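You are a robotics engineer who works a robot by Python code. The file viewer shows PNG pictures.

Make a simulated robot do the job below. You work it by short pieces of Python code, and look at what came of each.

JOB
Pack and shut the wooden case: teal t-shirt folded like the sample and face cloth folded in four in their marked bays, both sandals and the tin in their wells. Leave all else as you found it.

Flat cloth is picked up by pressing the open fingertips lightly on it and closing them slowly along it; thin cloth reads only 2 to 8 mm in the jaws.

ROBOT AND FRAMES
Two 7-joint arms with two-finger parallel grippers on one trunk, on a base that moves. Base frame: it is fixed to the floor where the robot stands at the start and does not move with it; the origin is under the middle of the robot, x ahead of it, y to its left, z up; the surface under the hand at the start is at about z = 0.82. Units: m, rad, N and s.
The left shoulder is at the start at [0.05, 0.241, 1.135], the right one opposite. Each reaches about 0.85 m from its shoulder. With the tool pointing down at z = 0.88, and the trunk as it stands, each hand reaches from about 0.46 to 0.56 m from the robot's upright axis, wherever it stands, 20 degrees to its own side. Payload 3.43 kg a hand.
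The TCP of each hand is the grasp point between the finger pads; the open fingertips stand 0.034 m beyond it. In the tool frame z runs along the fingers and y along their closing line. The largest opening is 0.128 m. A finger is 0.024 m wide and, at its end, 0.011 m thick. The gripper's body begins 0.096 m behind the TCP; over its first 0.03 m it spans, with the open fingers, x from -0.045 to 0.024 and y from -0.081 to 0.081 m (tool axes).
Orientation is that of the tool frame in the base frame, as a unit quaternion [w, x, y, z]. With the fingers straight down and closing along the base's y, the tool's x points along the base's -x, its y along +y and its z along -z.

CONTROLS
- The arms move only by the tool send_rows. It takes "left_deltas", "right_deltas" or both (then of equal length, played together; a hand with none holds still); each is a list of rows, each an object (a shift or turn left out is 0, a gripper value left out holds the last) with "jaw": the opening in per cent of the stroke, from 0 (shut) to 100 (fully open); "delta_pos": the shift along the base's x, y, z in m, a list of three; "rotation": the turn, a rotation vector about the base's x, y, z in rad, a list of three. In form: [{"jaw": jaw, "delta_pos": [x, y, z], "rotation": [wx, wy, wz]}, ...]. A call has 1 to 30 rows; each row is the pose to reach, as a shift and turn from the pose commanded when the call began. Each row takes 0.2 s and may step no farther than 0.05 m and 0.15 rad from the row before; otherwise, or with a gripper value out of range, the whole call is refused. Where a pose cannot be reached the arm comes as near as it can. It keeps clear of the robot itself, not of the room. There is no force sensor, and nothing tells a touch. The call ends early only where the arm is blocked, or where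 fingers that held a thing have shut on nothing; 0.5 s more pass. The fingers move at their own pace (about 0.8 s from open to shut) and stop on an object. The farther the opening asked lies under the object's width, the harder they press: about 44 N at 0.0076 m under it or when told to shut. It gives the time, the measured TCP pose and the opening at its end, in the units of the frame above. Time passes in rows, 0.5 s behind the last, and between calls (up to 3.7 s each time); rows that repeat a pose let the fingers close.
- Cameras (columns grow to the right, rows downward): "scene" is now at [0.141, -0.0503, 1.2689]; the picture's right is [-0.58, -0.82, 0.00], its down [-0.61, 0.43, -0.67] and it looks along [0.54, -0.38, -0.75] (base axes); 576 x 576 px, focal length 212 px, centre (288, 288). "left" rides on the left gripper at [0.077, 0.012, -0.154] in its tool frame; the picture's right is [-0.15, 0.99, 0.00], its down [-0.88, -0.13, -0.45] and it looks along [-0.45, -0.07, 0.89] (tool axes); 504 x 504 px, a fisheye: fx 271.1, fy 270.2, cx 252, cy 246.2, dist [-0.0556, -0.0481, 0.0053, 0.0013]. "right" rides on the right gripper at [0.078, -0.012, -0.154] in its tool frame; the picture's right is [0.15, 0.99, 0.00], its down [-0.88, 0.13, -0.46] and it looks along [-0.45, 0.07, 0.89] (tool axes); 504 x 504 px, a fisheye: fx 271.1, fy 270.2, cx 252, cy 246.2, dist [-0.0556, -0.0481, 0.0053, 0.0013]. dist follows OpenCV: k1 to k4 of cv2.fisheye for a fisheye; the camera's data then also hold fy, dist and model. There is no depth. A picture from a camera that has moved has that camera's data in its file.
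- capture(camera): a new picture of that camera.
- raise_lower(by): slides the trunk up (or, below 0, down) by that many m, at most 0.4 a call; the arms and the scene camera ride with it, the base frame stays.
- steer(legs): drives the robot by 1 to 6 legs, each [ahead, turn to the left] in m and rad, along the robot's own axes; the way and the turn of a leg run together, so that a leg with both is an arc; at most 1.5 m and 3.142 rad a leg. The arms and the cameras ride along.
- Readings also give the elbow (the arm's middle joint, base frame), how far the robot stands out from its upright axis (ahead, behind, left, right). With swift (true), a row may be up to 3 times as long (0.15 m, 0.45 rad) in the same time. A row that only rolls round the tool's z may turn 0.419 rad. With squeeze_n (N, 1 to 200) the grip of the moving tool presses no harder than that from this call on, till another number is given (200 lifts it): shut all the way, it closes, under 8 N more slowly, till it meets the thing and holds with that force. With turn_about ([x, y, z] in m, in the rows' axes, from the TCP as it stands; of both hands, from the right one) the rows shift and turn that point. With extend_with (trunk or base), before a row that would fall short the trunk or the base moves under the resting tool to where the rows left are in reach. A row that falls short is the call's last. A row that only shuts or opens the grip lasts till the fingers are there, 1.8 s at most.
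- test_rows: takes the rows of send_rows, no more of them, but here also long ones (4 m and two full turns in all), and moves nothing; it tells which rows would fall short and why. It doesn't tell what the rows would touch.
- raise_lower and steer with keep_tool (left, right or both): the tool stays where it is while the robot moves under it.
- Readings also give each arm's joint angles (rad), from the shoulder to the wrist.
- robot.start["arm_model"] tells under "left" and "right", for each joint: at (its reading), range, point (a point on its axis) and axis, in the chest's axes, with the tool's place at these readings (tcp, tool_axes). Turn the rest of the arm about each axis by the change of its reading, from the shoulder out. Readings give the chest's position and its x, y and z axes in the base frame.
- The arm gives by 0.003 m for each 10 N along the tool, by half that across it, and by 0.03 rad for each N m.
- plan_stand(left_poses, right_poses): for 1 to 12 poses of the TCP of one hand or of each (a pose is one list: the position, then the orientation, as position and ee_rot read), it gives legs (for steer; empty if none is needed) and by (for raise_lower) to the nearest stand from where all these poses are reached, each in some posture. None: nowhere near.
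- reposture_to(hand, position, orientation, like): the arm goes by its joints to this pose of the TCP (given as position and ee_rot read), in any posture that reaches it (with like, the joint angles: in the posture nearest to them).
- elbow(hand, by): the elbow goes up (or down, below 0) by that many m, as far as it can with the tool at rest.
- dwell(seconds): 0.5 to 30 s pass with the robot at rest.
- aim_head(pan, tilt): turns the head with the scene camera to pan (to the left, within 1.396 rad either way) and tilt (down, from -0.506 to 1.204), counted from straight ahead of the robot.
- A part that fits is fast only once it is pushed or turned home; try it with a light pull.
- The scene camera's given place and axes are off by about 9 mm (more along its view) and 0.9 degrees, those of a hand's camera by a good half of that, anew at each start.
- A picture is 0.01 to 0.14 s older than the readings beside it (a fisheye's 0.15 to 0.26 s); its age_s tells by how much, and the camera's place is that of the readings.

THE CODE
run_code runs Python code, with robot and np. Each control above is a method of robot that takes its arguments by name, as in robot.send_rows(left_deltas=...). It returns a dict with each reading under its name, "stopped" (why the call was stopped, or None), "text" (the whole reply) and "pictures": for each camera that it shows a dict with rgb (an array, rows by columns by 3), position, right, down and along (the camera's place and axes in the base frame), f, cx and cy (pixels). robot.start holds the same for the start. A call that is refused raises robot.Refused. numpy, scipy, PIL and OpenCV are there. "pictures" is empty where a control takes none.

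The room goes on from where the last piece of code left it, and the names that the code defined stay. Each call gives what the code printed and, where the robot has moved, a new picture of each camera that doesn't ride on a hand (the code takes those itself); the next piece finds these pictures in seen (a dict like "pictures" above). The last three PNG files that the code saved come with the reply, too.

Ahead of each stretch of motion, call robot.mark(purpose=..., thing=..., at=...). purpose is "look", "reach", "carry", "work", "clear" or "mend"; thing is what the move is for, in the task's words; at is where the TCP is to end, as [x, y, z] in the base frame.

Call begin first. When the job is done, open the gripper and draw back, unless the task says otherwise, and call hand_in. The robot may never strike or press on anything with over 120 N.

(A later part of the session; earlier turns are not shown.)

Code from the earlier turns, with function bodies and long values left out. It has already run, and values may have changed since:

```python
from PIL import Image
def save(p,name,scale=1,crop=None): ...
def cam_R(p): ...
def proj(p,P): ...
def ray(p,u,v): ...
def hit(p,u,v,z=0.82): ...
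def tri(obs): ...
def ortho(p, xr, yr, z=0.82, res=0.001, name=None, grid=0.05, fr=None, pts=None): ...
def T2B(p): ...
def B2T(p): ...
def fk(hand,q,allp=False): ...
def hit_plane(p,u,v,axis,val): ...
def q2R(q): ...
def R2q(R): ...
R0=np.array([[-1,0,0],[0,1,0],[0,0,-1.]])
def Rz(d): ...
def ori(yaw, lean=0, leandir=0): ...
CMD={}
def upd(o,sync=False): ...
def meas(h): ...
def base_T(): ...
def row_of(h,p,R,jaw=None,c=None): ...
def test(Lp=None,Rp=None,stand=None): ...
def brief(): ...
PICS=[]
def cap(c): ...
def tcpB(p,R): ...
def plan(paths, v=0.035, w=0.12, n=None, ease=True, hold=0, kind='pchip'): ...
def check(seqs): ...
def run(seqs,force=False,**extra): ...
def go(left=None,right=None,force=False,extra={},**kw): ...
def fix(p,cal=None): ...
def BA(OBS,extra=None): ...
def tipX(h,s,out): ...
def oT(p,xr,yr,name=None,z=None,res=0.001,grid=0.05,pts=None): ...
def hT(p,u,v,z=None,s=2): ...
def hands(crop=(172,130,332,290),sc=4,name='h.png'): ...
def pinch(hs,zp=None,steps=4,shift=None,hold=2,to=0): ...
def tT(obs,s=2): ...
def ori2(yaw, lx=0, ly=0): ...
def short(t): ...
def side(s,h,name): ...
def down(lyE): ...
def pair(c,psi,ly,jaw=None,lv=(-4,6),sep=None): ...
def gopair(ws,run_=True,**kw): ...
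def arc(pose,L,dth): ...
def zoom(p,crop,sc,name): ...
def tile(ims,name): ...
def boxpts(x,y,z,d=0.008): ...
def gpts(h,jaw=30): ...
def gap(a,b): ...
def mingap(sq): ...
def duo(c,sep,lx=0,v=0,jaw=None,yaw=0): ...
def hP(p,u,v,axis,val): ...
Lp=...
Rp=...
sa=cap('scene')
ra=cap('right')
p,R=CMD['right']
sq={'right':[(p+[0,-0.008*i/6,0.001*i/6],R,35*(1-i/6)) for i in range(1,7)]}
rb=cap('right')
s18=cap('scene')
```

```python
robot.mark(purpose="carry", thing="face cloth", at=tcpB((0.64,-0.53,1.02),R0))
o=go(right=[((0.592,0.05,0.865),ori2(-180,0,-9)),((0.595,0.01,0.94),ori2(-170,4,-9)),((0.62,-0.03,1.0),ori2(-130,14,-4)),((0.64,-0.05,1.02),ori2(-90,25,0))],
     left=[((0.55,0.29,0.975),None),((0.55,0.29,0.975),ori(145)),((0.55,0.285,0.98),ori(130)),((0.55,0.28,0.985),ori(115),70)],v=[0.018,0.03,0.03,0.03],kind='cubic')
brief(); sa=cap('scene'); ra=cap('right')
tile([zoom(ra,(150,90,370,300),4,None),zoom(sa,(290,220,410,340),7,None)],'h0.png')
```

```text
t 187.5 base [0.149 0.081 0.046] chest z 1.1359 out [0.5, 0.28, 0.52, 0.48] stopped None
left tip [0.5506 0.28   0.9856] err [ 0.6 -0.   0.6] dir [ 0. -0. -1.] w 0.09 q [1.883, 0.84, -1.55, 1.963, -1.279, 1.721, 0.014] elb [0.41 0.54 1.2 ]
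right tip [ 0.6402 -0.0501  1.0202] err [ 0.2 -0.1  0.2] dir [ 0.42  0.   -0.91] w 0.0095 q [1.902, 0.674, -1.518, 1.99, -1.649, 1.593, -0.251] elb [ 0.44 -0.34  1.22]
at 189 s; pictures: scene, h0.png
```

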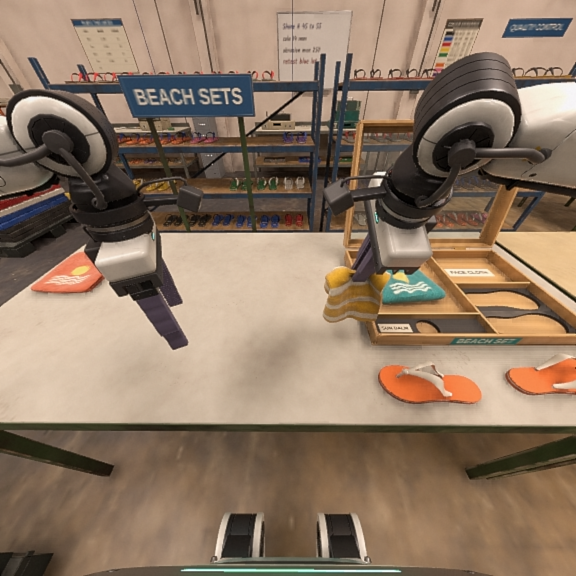

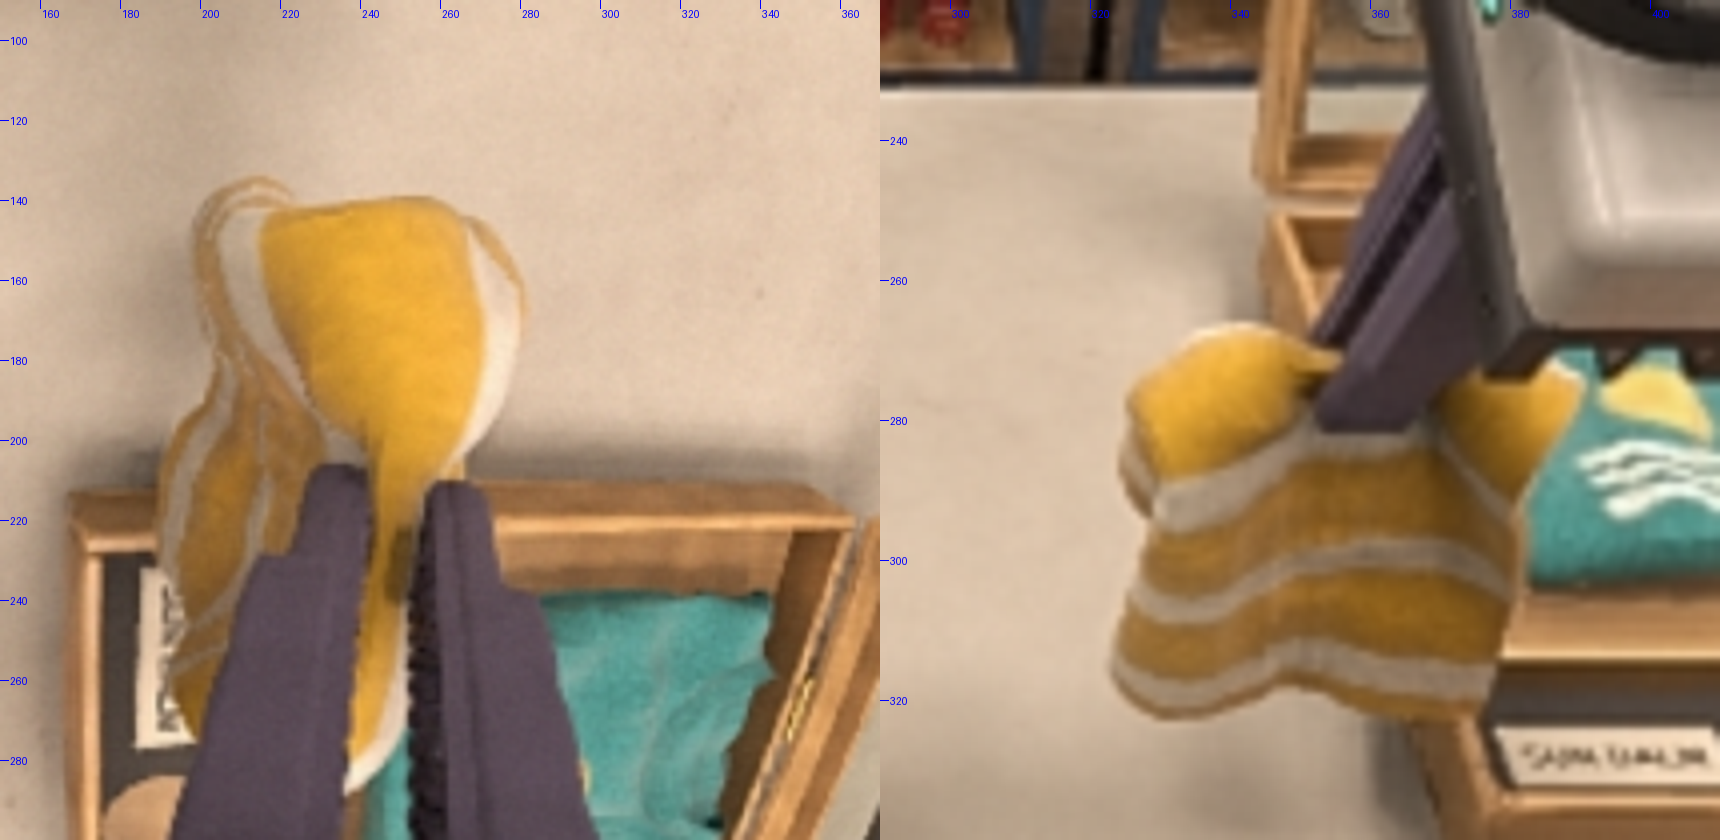

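```python
b=base_T(); t1=-90-b[2]; p1=arc(b,0,t1); Rr=0.195-p1[0]; L2=p1[1]-(-0.39+Rr)
robot.mark(purpose="carry", thing="face cloth", at=tcpB((0.686,-0.521,1.02),R0))
o=robot.steer(legs=[[0,float(np.radians(t1))],[float(L2),0],[float(Rr*np.pi/2),float(np.pi/2)]]); upd(o,True); brief()
s20=cap('scene'); save(s20,'s.png',2); l20,r20=hands(crop=(2,2,502,352),sc=1.6)
oT(s20,(0.42,1.05),(-0.76,-0.06),'o1.png',res=0.0006,z=0.838,grid=0.02)
```

```text
t 199.7 base [ 0.202 -0.386  0.333] chest z 1.1349 out [0.5, 0.28, 0.52, 0.48] stopped None
left tip [ 0.6038 -0.1866  0.9847] err [0. 0. 0.] dir [ 0.  0. -1.] w 0.09 q [1.883, 0.84, -1.548, 1.963, -1.279, 1.723, 0.014] elb [0.46 0.07 1.2 ]
right tip [ 0.6953 -0.5166  1.0201] err [0. 0. 0.] dir [ 0.42  0.   -0.91] w 0.0093 q [1.923, 0.675, -1.539, 1.993, -1.641, 1.578, -0.253] elb [ 0.5  -0.8   1.22]
at 200 s; pictures: scene, s.png, h.png, o1.png
```

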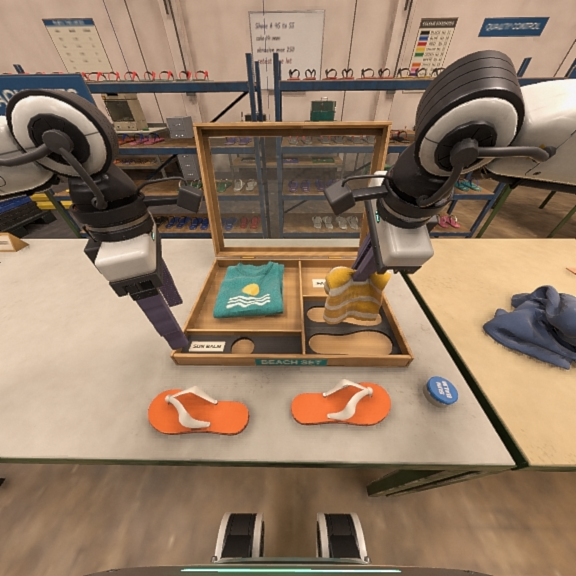

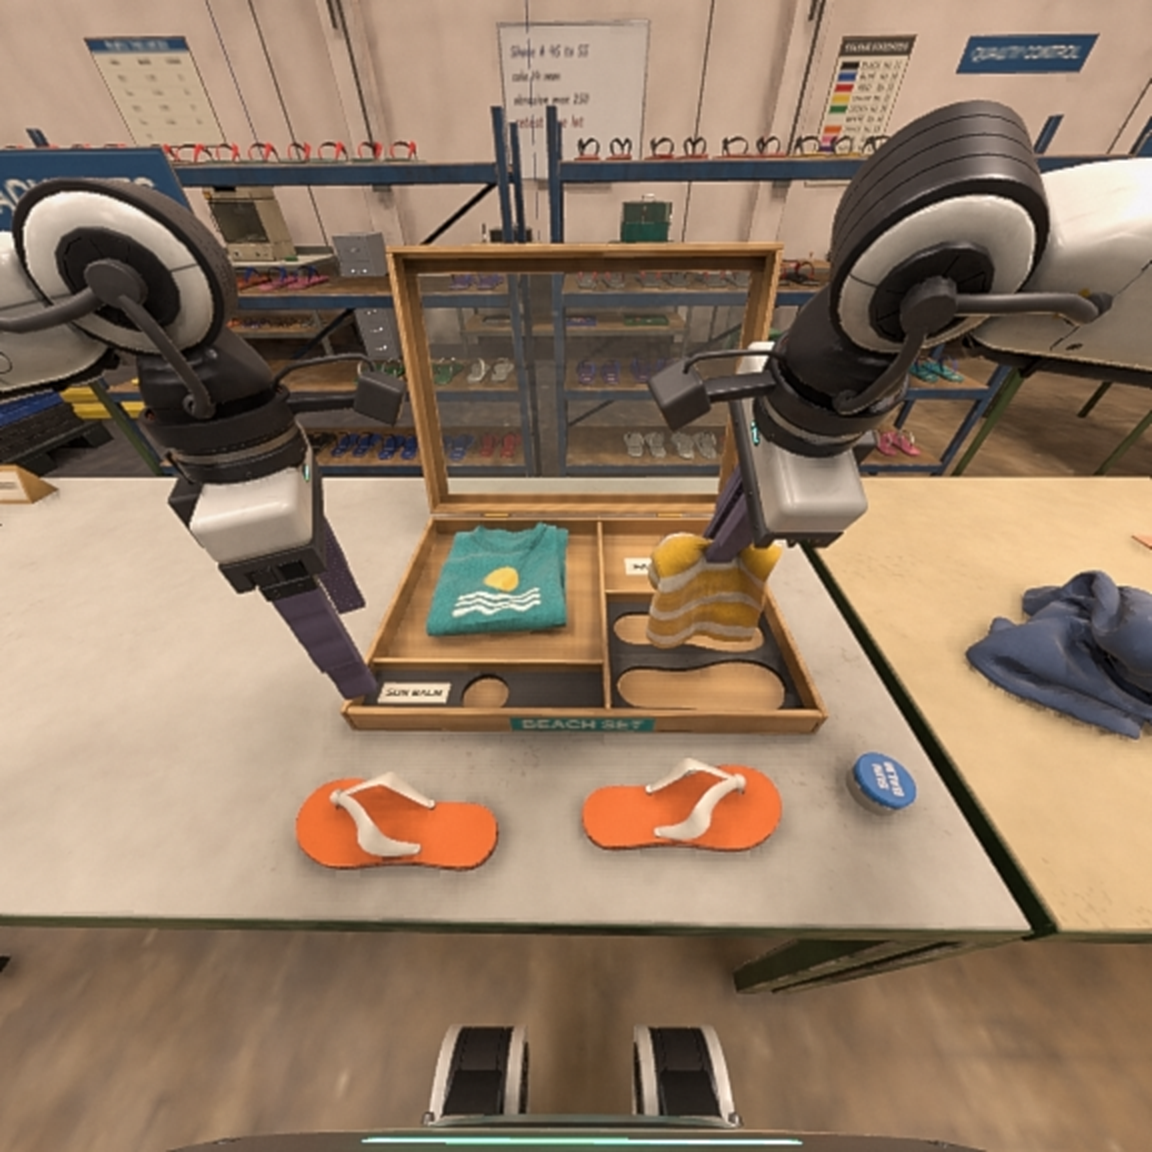

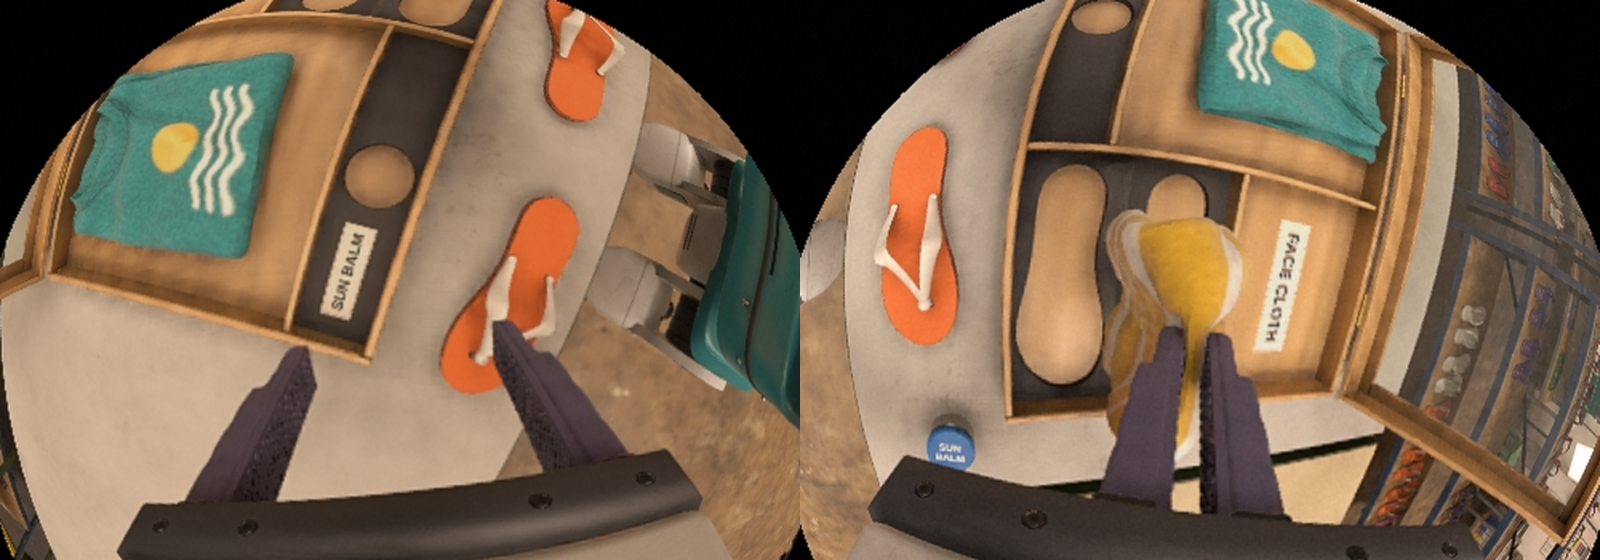

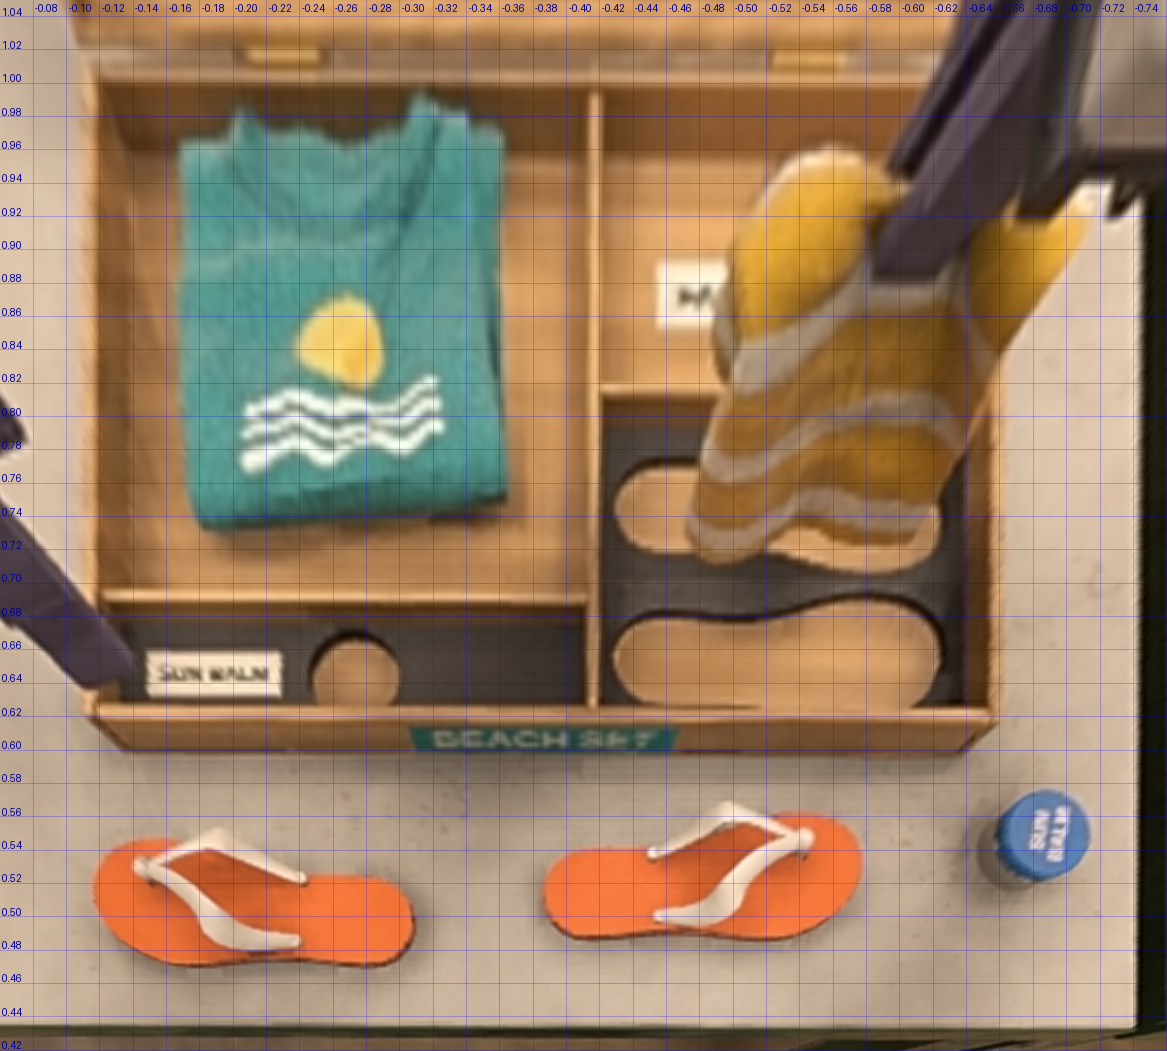

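```python
yb=-0.526
robot.mark(purpose="carry", thing="face cloth", at=tcpB((0.85,yb,0.847),R0))
o=go(right=[((0.84,yb,1.0),ori2(-90,48,0)),((0.925,yb,0.965),ori2(-90,58,0))],v=[0.035,0.025])
brief(); sa=cap('scene'); ra=cap('right'); la=cap('left')
tile([zoom(ra,(150,90,370,300),4,None),zoom(sa,(285,210,395,310),8,None)],'h0.png')
```

```text
t 203.0 base [ 0.202 -0.386  0.333] chest z 1.1358 out [0.73, 0.28, 0.52, 0.46] stopped None
left tip [ 0.6039 -0.1863  0.9847] err [0.1 0.3 0. ] dir [ 0.  0. -1.] w 0.09 q [1.881, 0.84, -1.55, 1.963, -1.281, 1.721, 0.016] elb [0.46 0.07 1.2 ]
right tip [ 0.9251 -0.5258  0.965 ] err [0.1 0.2 0. ] dir [ 0.85 -0.   -0.53] w 0.0092 q [1.627, 0.562, -1.733, 1.613, -2.529, 1.061, -0.173] elb [ 0.53 -0.77  1.15]
at 203 s; pictures: scene, h0.png
```

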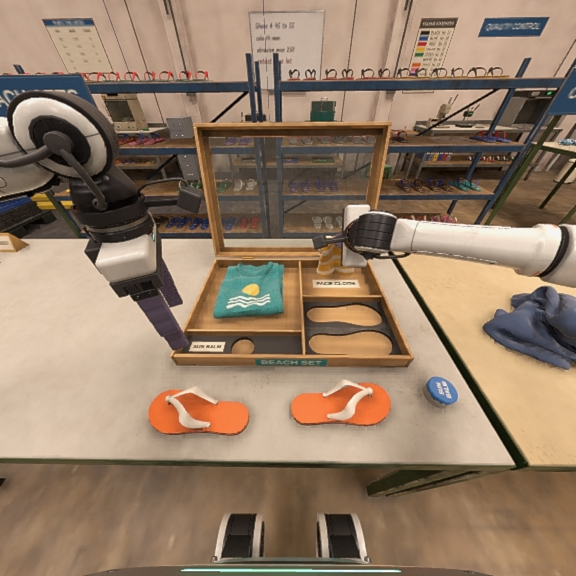

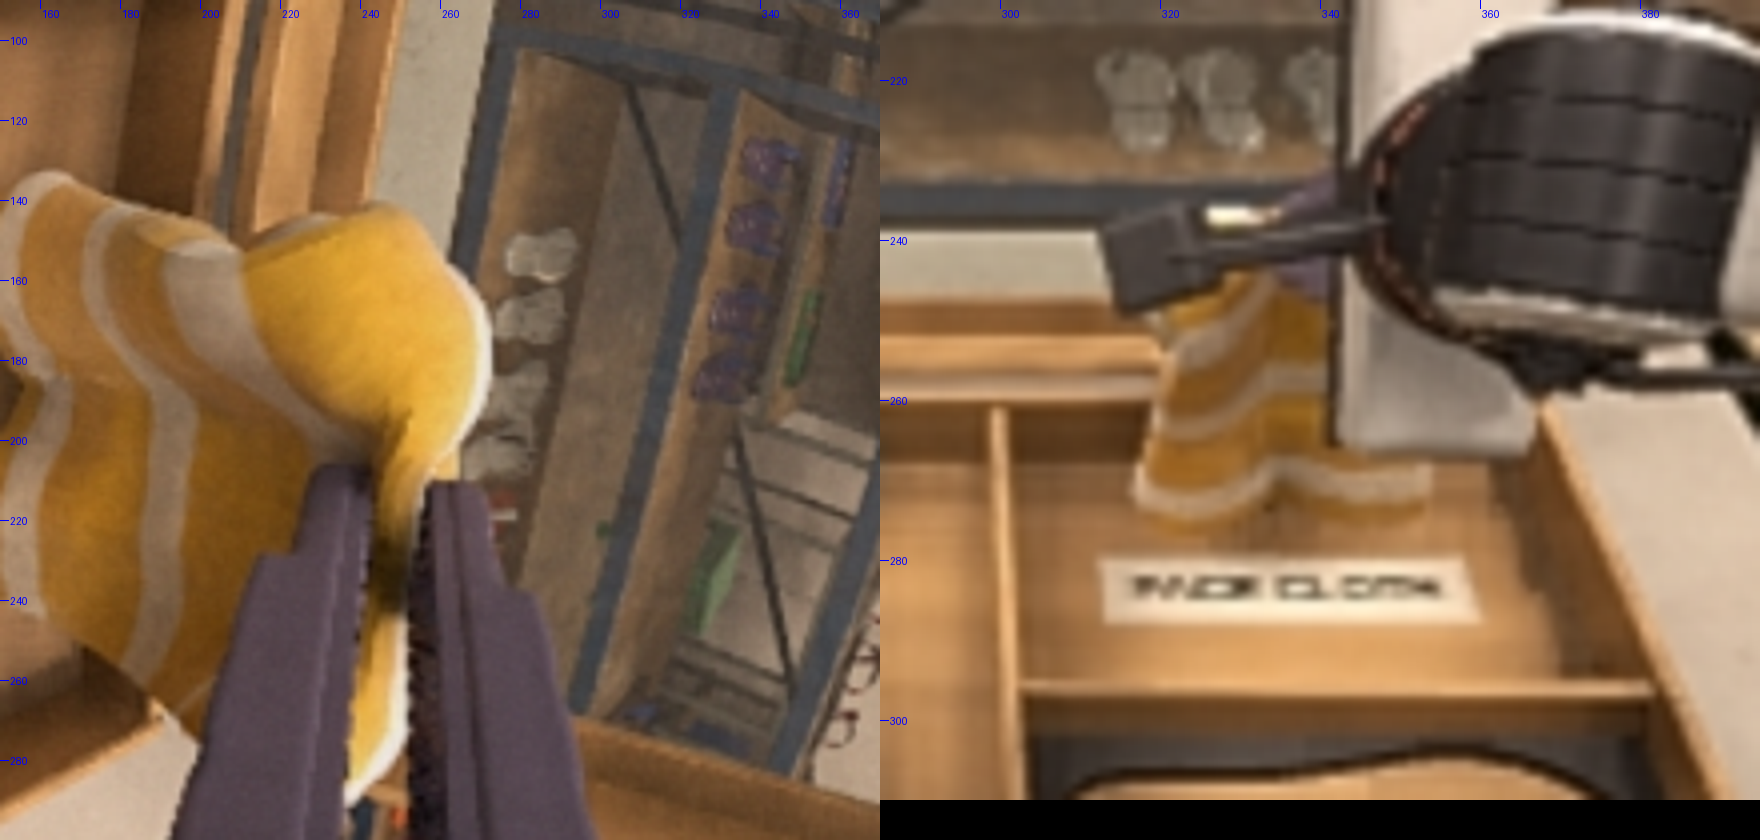

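```python
tile([zoom(ra,(110,110,270,280),5,None),zoom(sa,(305,235,365,285),14,None)],'h0.png')
print(tT([(sa,317.2,271.5),(ra,162,134)],s=1)); print(tT([(sa,333.5,267.5),(ra,165,185)],s=1))
for x in(0.89,0.91,0.93): print(hP(sa,323,276.5,0,x),hP(sa,346,275.5,0,x))
```

```text
(array([ 0.9635, -0.4773,  0.8154]), [(-0.2, -0.0), (-0.2, 0.5)])
(array([ 0.9542, -0.5309,  0.8395]), [(0.1, -0.0), (-0.1, -0.2)])
[ 0.89   -0.4865  0.8521] [ 0.89  -0.558  0.856]
[ 0.91   -0.4903  0.8359] [ 0.91   -0.5646  0.8399]
[ 0.93   -0.4942  0.8197] [ 0.93   -0.5712  0.8238]
at 203 s; pictures: h0.png
```

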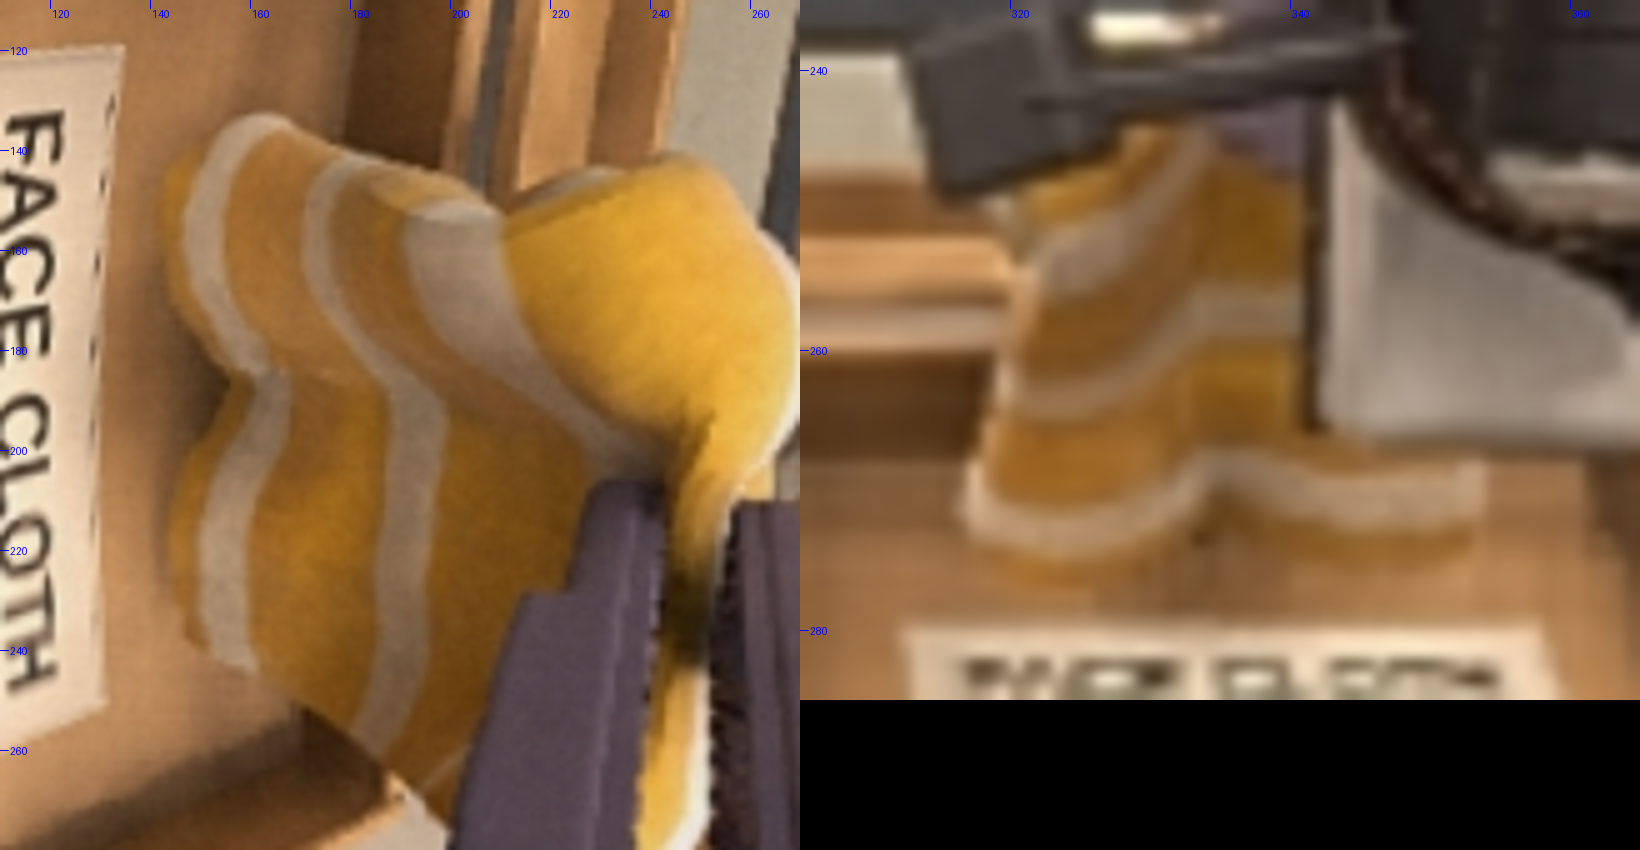

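```python
o=go(right=[((0.958,yb,0.958),ori2(-90,60,0)),((0.958,yb,0.942),ori2(-90,60,0)),((0.915,yb,0.924),ori2(-90,57,0)),((0.885,yb,0.90),ori2(-90,50,0))],v=[0.016,0.012,0.018,0.018])
brief(); sa=cap('scene'); ra=cap('right')
tile([zoom(ra,(110,90,330,300),4,None),zoom(sa,(285,210,395,310),8,None)],'h0.png')
```

```text
t 206.0 base [ 0.202 -0.386  0.333] chest z 1.1339 out [0.69, 0.28, 0.52, 0.46] stopped None
left tip [ 0.6038 -0.1864  0.9847] err [0.1 0.1 0. ] dir [ 0.  0. -1.] w 0.09 q [1.885, 0.84, -1.548, 1.962, -1.278, 1.724, 0.014] elb [0.46 0.07 1.2 ]
right tip [ 0.885  -0.5258  0.8996] err [ 0.   0.2 -0.4] dir [ 0.77 -0.   -0.64] w 0.0092 q [1.581, 0.585, -1.775, 1.679, -2.464, 1.087, -0.155] elb [ 0.53 -0.78  1.13]
at 206 s; pictures: scene, h0.png
```

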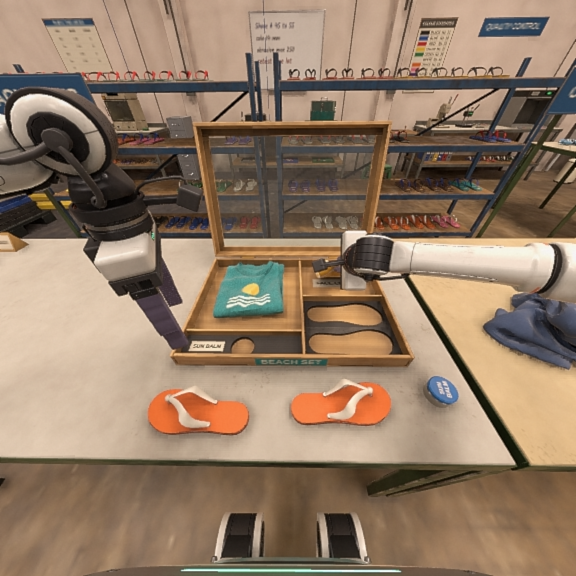

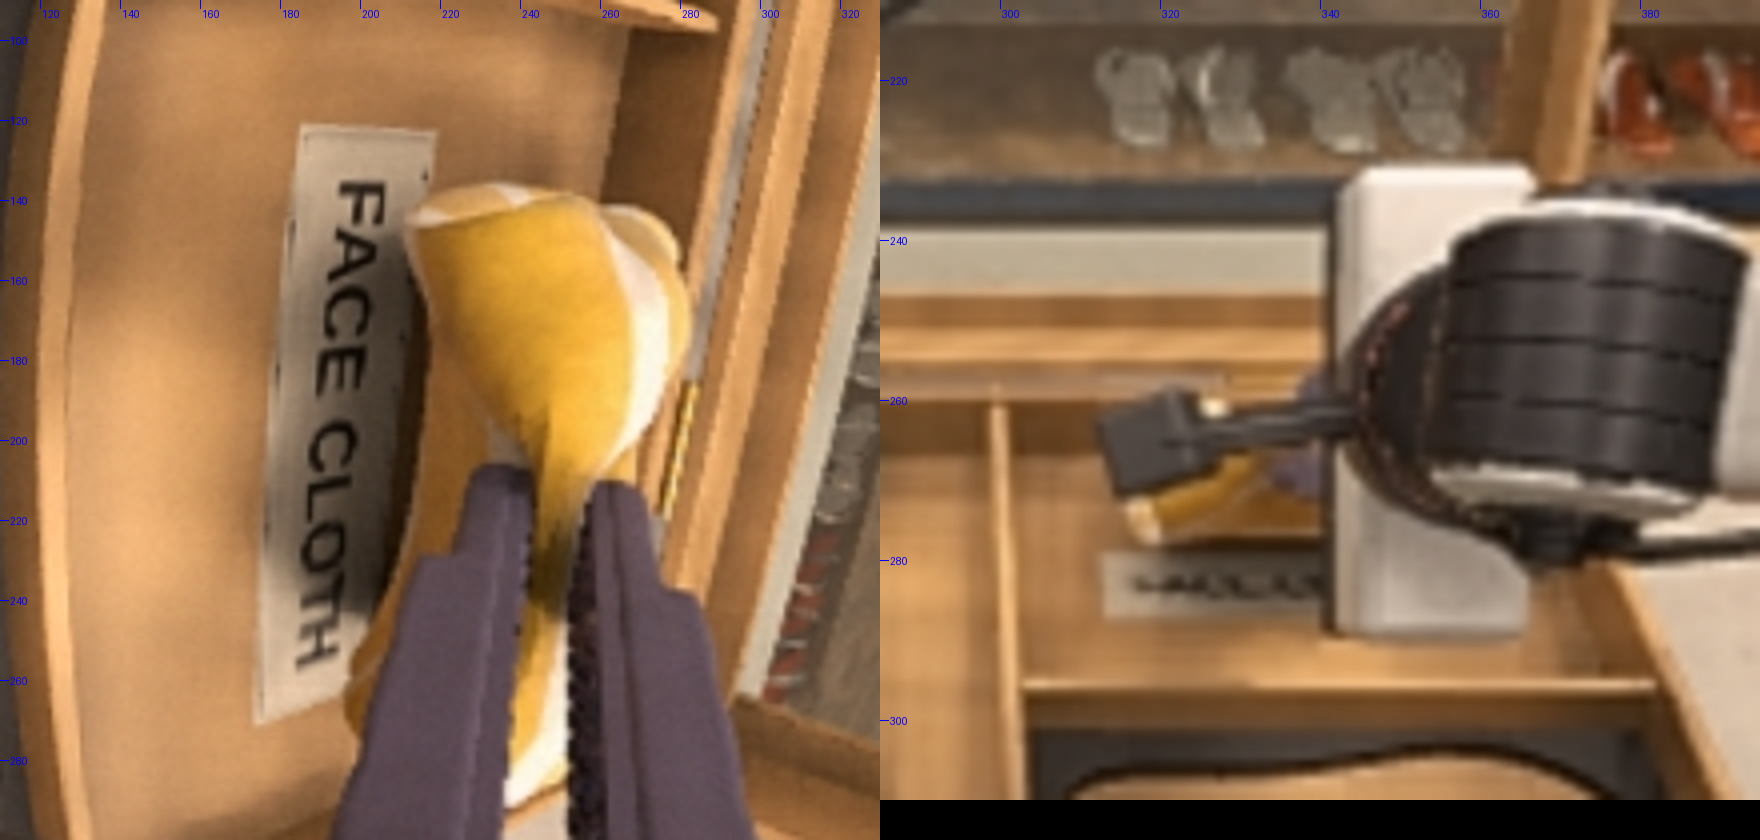

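```python
o=go(right=[((0.862,yb,0.87),ori2(-90,42,0)),((0.846,yb,0.850),ori2(-90,34,0))],v=[0.016,0.012])
brief(); sa=cap('scene'); ra=cap('right')
tile([zoom(ra,(150,90,370,300),4,None),zoom(sa,(285,210,395,310),8,None)],'h0.png')
oT(ra,(0.76,1.02),(-0.68,-0.38),'o1.png',res=0.0004,z=0.838,grid=0.02)
```

```text
t 207.8 base [ 0.202 -0.386  0.333] chest z 1.1339 out [0.65, 0.28, 0.52, 0.45] stopped None
left tip [ 0.6038 -0.1864  0.9847] err [0.1 0.1 0. ] dir [ 0.  0. -1.] w 0.09 q [1.885, 0.84, -1.548, 1.962, -1.278, 1.724, 0.014] elb [0.46 0.07 1.2 ]
right tip [ 0.8464 -0.5255  0.8498] err [ 0.4  0.5 -0.2] dir [ 0.56 -0.   -0.83] w 0.0089 q [1.569, 0.555, -1.758, 1.602, -2.147, 1.131, -0.339] elb [ 0.53 -0.77  1.13]
at 208 s; pictures: scene, h0.png, o1.png
```

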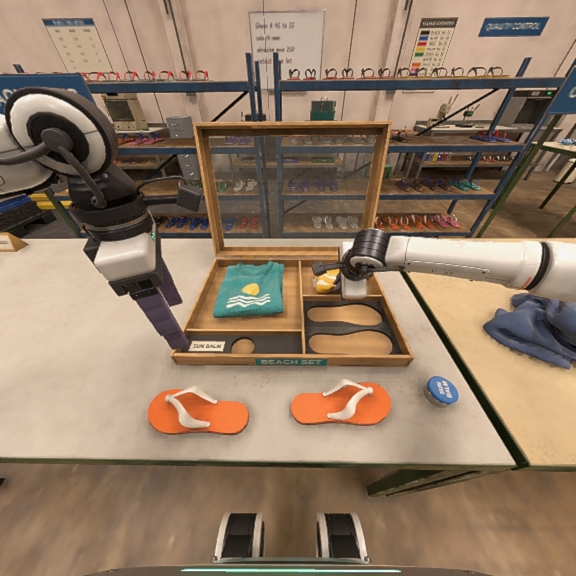

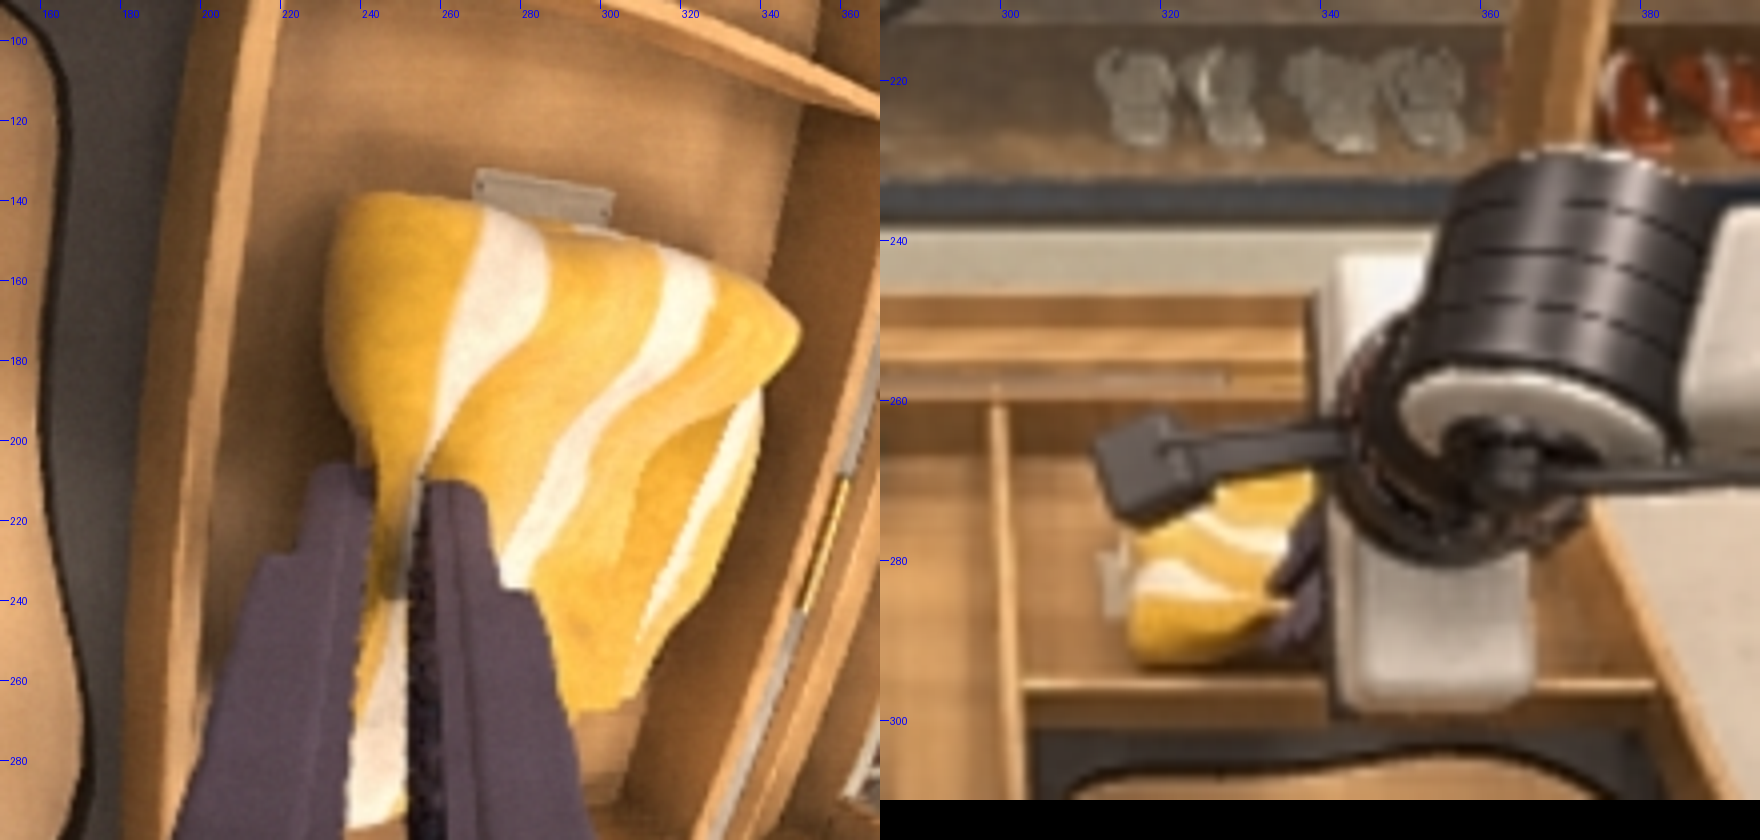

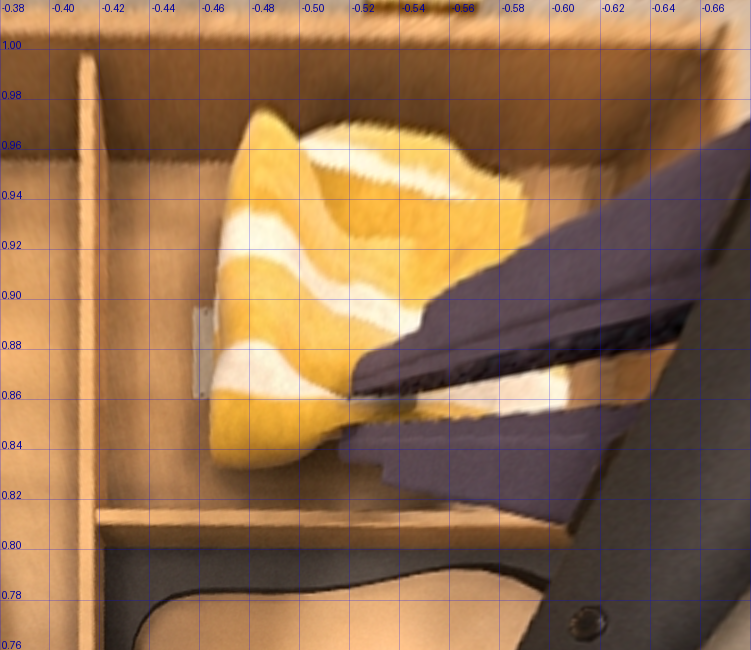

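```python
robot.mark(purpose="clear", thing="face cloth", at=tcpB((0.85,yb,0.93),R0))
o=go(right=[((0.851,yb,0.853),ori2(-90,31,0),31),((0.845,yb,0.885),ori2(-90,26,0),36),((0.85,yb-0.01,0.93),ori2(-90,20,0),40)],v=[0.005,0.015,0.025],extra={'squeeze_n':200})
brief(); sa=cap('scene'); ra=cap('right')
tile([zoom(ra,(150,110,370,320),4,None),zoom(sa,(285,220,395,320),8,None)],'h0.png')
oT(ra,(0.76,1.02),(-0.68,-0.38),'o1.png',res=0.0004,z=0.84,grid=0.02)
```

```text
t 209.6 base [ 0.202 -0.386  0.333] chest z 1.1339 out [0.68, 0.28, 0.52, 0.43] stopped None
left tip [ 0.6038 -0.1863  0.9847] err [0.  0.2 0. ] dir [ 0.  0. -1.] w 0.09 q [1.885, 0.84, -1.548, 1.962, -1.278, 1.724, 0.014] elb [0.46 0.07 1.2 ]
right tip [ 0.8501 -0.5355  0.9304] err [0.1 0.5 0.4] dir [ 0.35 -0.   -0.94] w 0.0505 q [1.705, 0.464, -1.628, 1.299, -1.721, 1.372, -0.714] elb [ 0.54 -0.75  1.17]
at 210 s; pictures: scene, h0.png, o1.png
```

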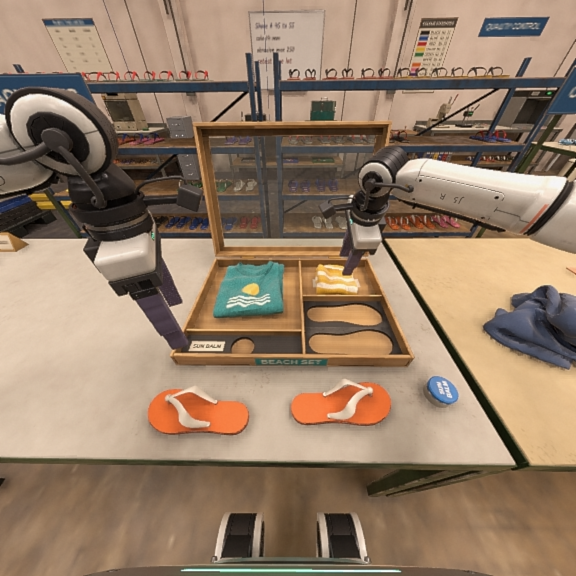

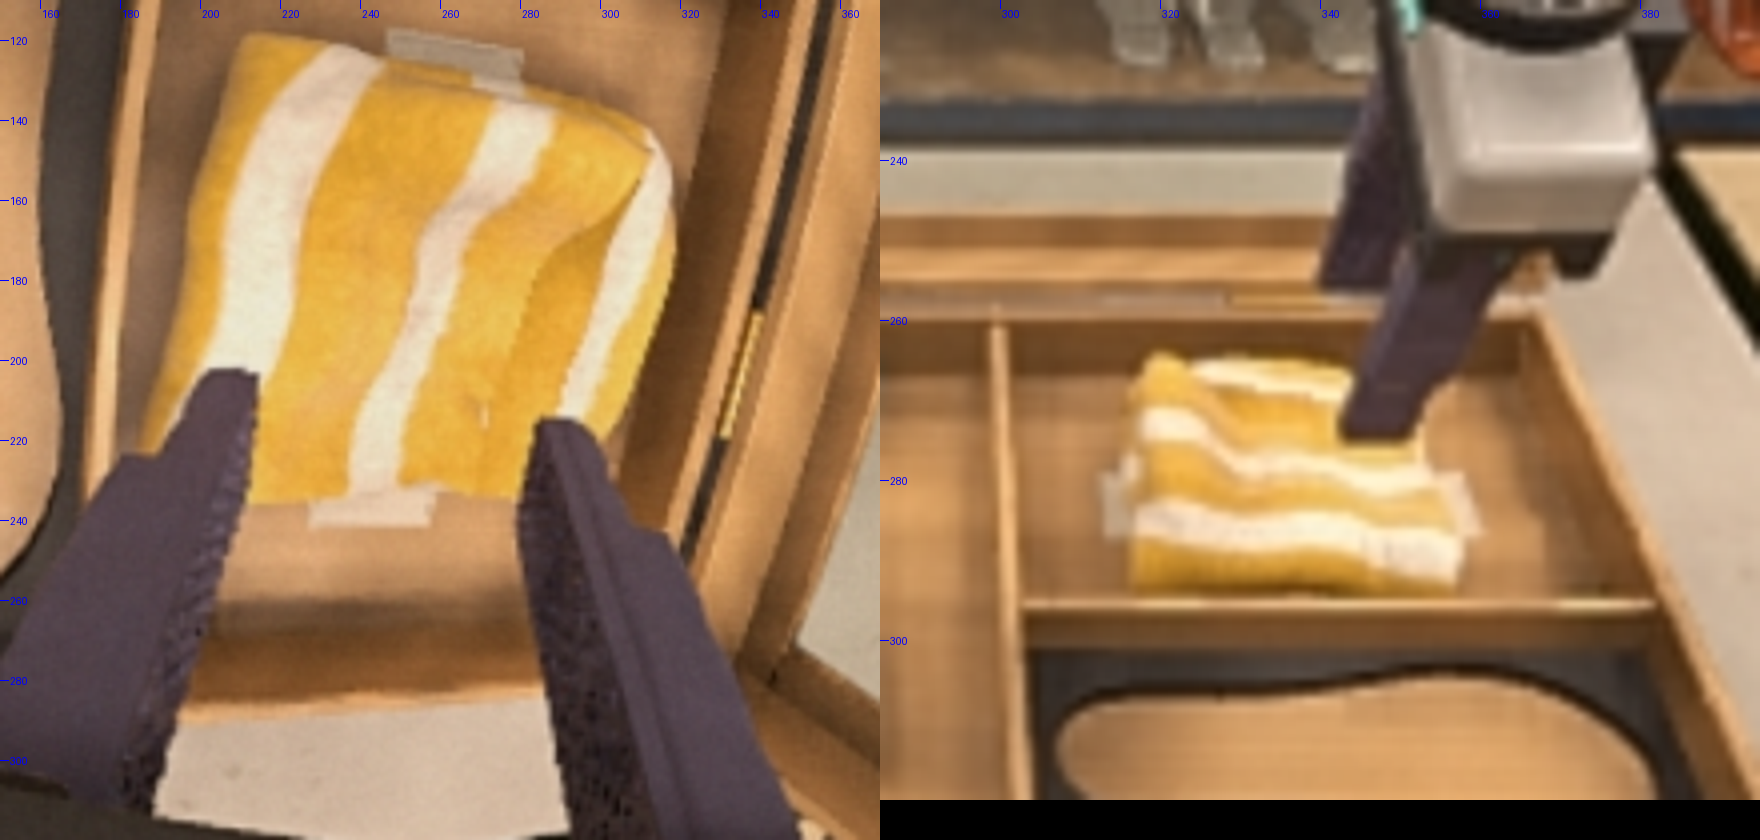

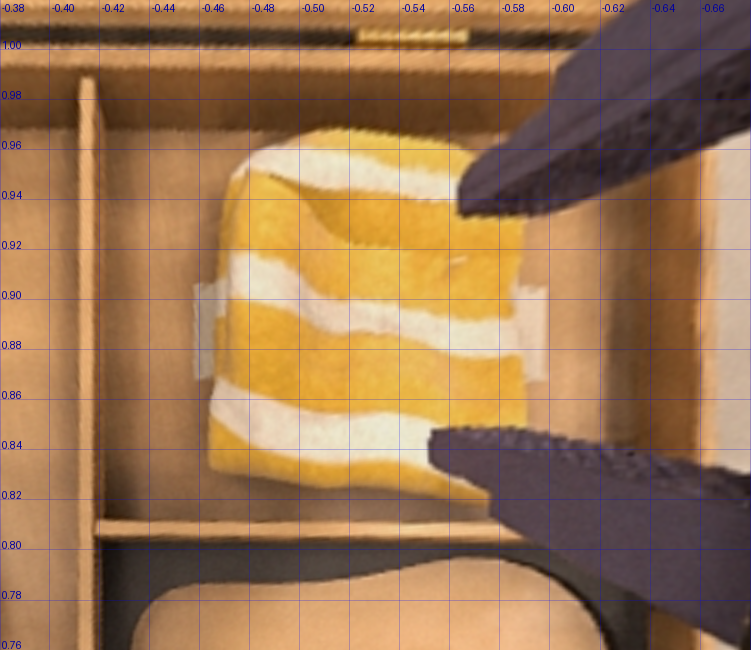

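```python
RP=[p for p in PICS if p['cam']=='right']; print([p['st']['clock'] for p in RP[-6:]])
r203,r206,r207,r209=RP[-4:]
print('label',tT([(r203,110+124/5,110+45/5),(r206,110+437/4,90+132/4),(r207,150+615/4,90+190/4),(r209,150+523/4,110+48/4),(r20,(1304-800)/1.6+2,223/1.6+2)],s=1))
print('label',tT([(r206,110+302/4,90+124/4),(r207,150+476/4,90+168/4),(r209,150+390/4,110+29/4),(r20,(1283-800)/1.6+2,220/1.6+2)],s=1))
print('fold stripe L',tT([(sa,285+(1140-880)/8,220+507/8),(r209,150+345/4,110+50/4)],s=1))
print('top corner L',tT([(sa,285+(1163-880)/8,220+353/8),(r209,150+652/4,110+148/4)],s=1))
print('stripe2 L',tT([(sa,285+(1143-880)/8,220+420/8),(r209,150+525/4,110+102/4)],s=1))
print('stripe2 R',tT([(sa,285+(1428-880)/8,220+478/8),(r209,150+374/4,110+488/4)],s=1))
print('stripe1 R',tT([(sa,285+(1463-880)/8,220+560/8),(r209,150+180/4,110+420/4)],s=1))
print('divider',tT([(sa,285+(1022-880)/8,220+605/8),(r20,(1248-800)/1.6+2,175/1.6+2)],s=1))
```

```text
[187.5, 199.7, 203.0, 206.0, 207.8, 209.6]
label (array([ 0.9174, -0.457 ,  0.8172]), [(-3.2, -0.5), (-3.9, -0.9), (-0.2, -0.8), (0.1, 0.4), (4.0, 1.8)])
label (array([ 0.8755, -0.4574,  0.8223]), [(-2.5, 0.0), (2.7, -0.2), (0.3, -0.2), (-0.2, 0.4)])
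fold stripe L (array([ 0.8545, -0.4653,  0.8523]), [(-0.2, -0.0), (-0.2, 0.5)])
top corner L (array([ 0.9325, -0.4784,  0.868 ]), [(-0.8, -0.2), (-1.1, 2.2)])
stripe2 L (array([ 0.9006, -0.4708,  0.8579]), [(0.0, 0.0), (0.0, -0.0)])
stripe2 R (array([ 0.8852, -0.5841,  0.841 ]), [(0.4, -0.1), (-0.0, -1.0)])
stripe1 R (array([ 0.8273, -0.5726,  0.8471]), [(-3.2, 0.7), (-0.6, 8.8)])
divider (array([ 0.8149, -0.4196,  0.8395]), [(-0.2, -0.1), (-0.2, 0.3)])
at 210 s; pictures: none, as the robot has not moved
```

```python
s209=sa
ims=[]
for z in(0.835,0.845,0.855):
    oT(s209,(0.79,1.0),(-0.62,-0.43),'t.png',res=0.0004,z=z,grid=0.02); ims.append(Image.open('t.png').copy())
tile(ims,'o1.png'); ims=[]
for z in(0.835,0.845,0.855):
    oT(r209,(0.79,1.0),(-0.62,-0.43),'t.png',res=0.0004,z=z,grid=0.02); ims.append(Image.open('t.png').copy())
tile(ims,'o2.png')
zoom(r209,(240,110,340,250),7,'h.png')
```

```text
at 210 s; pictures: t.png, o2.png, h.png
```

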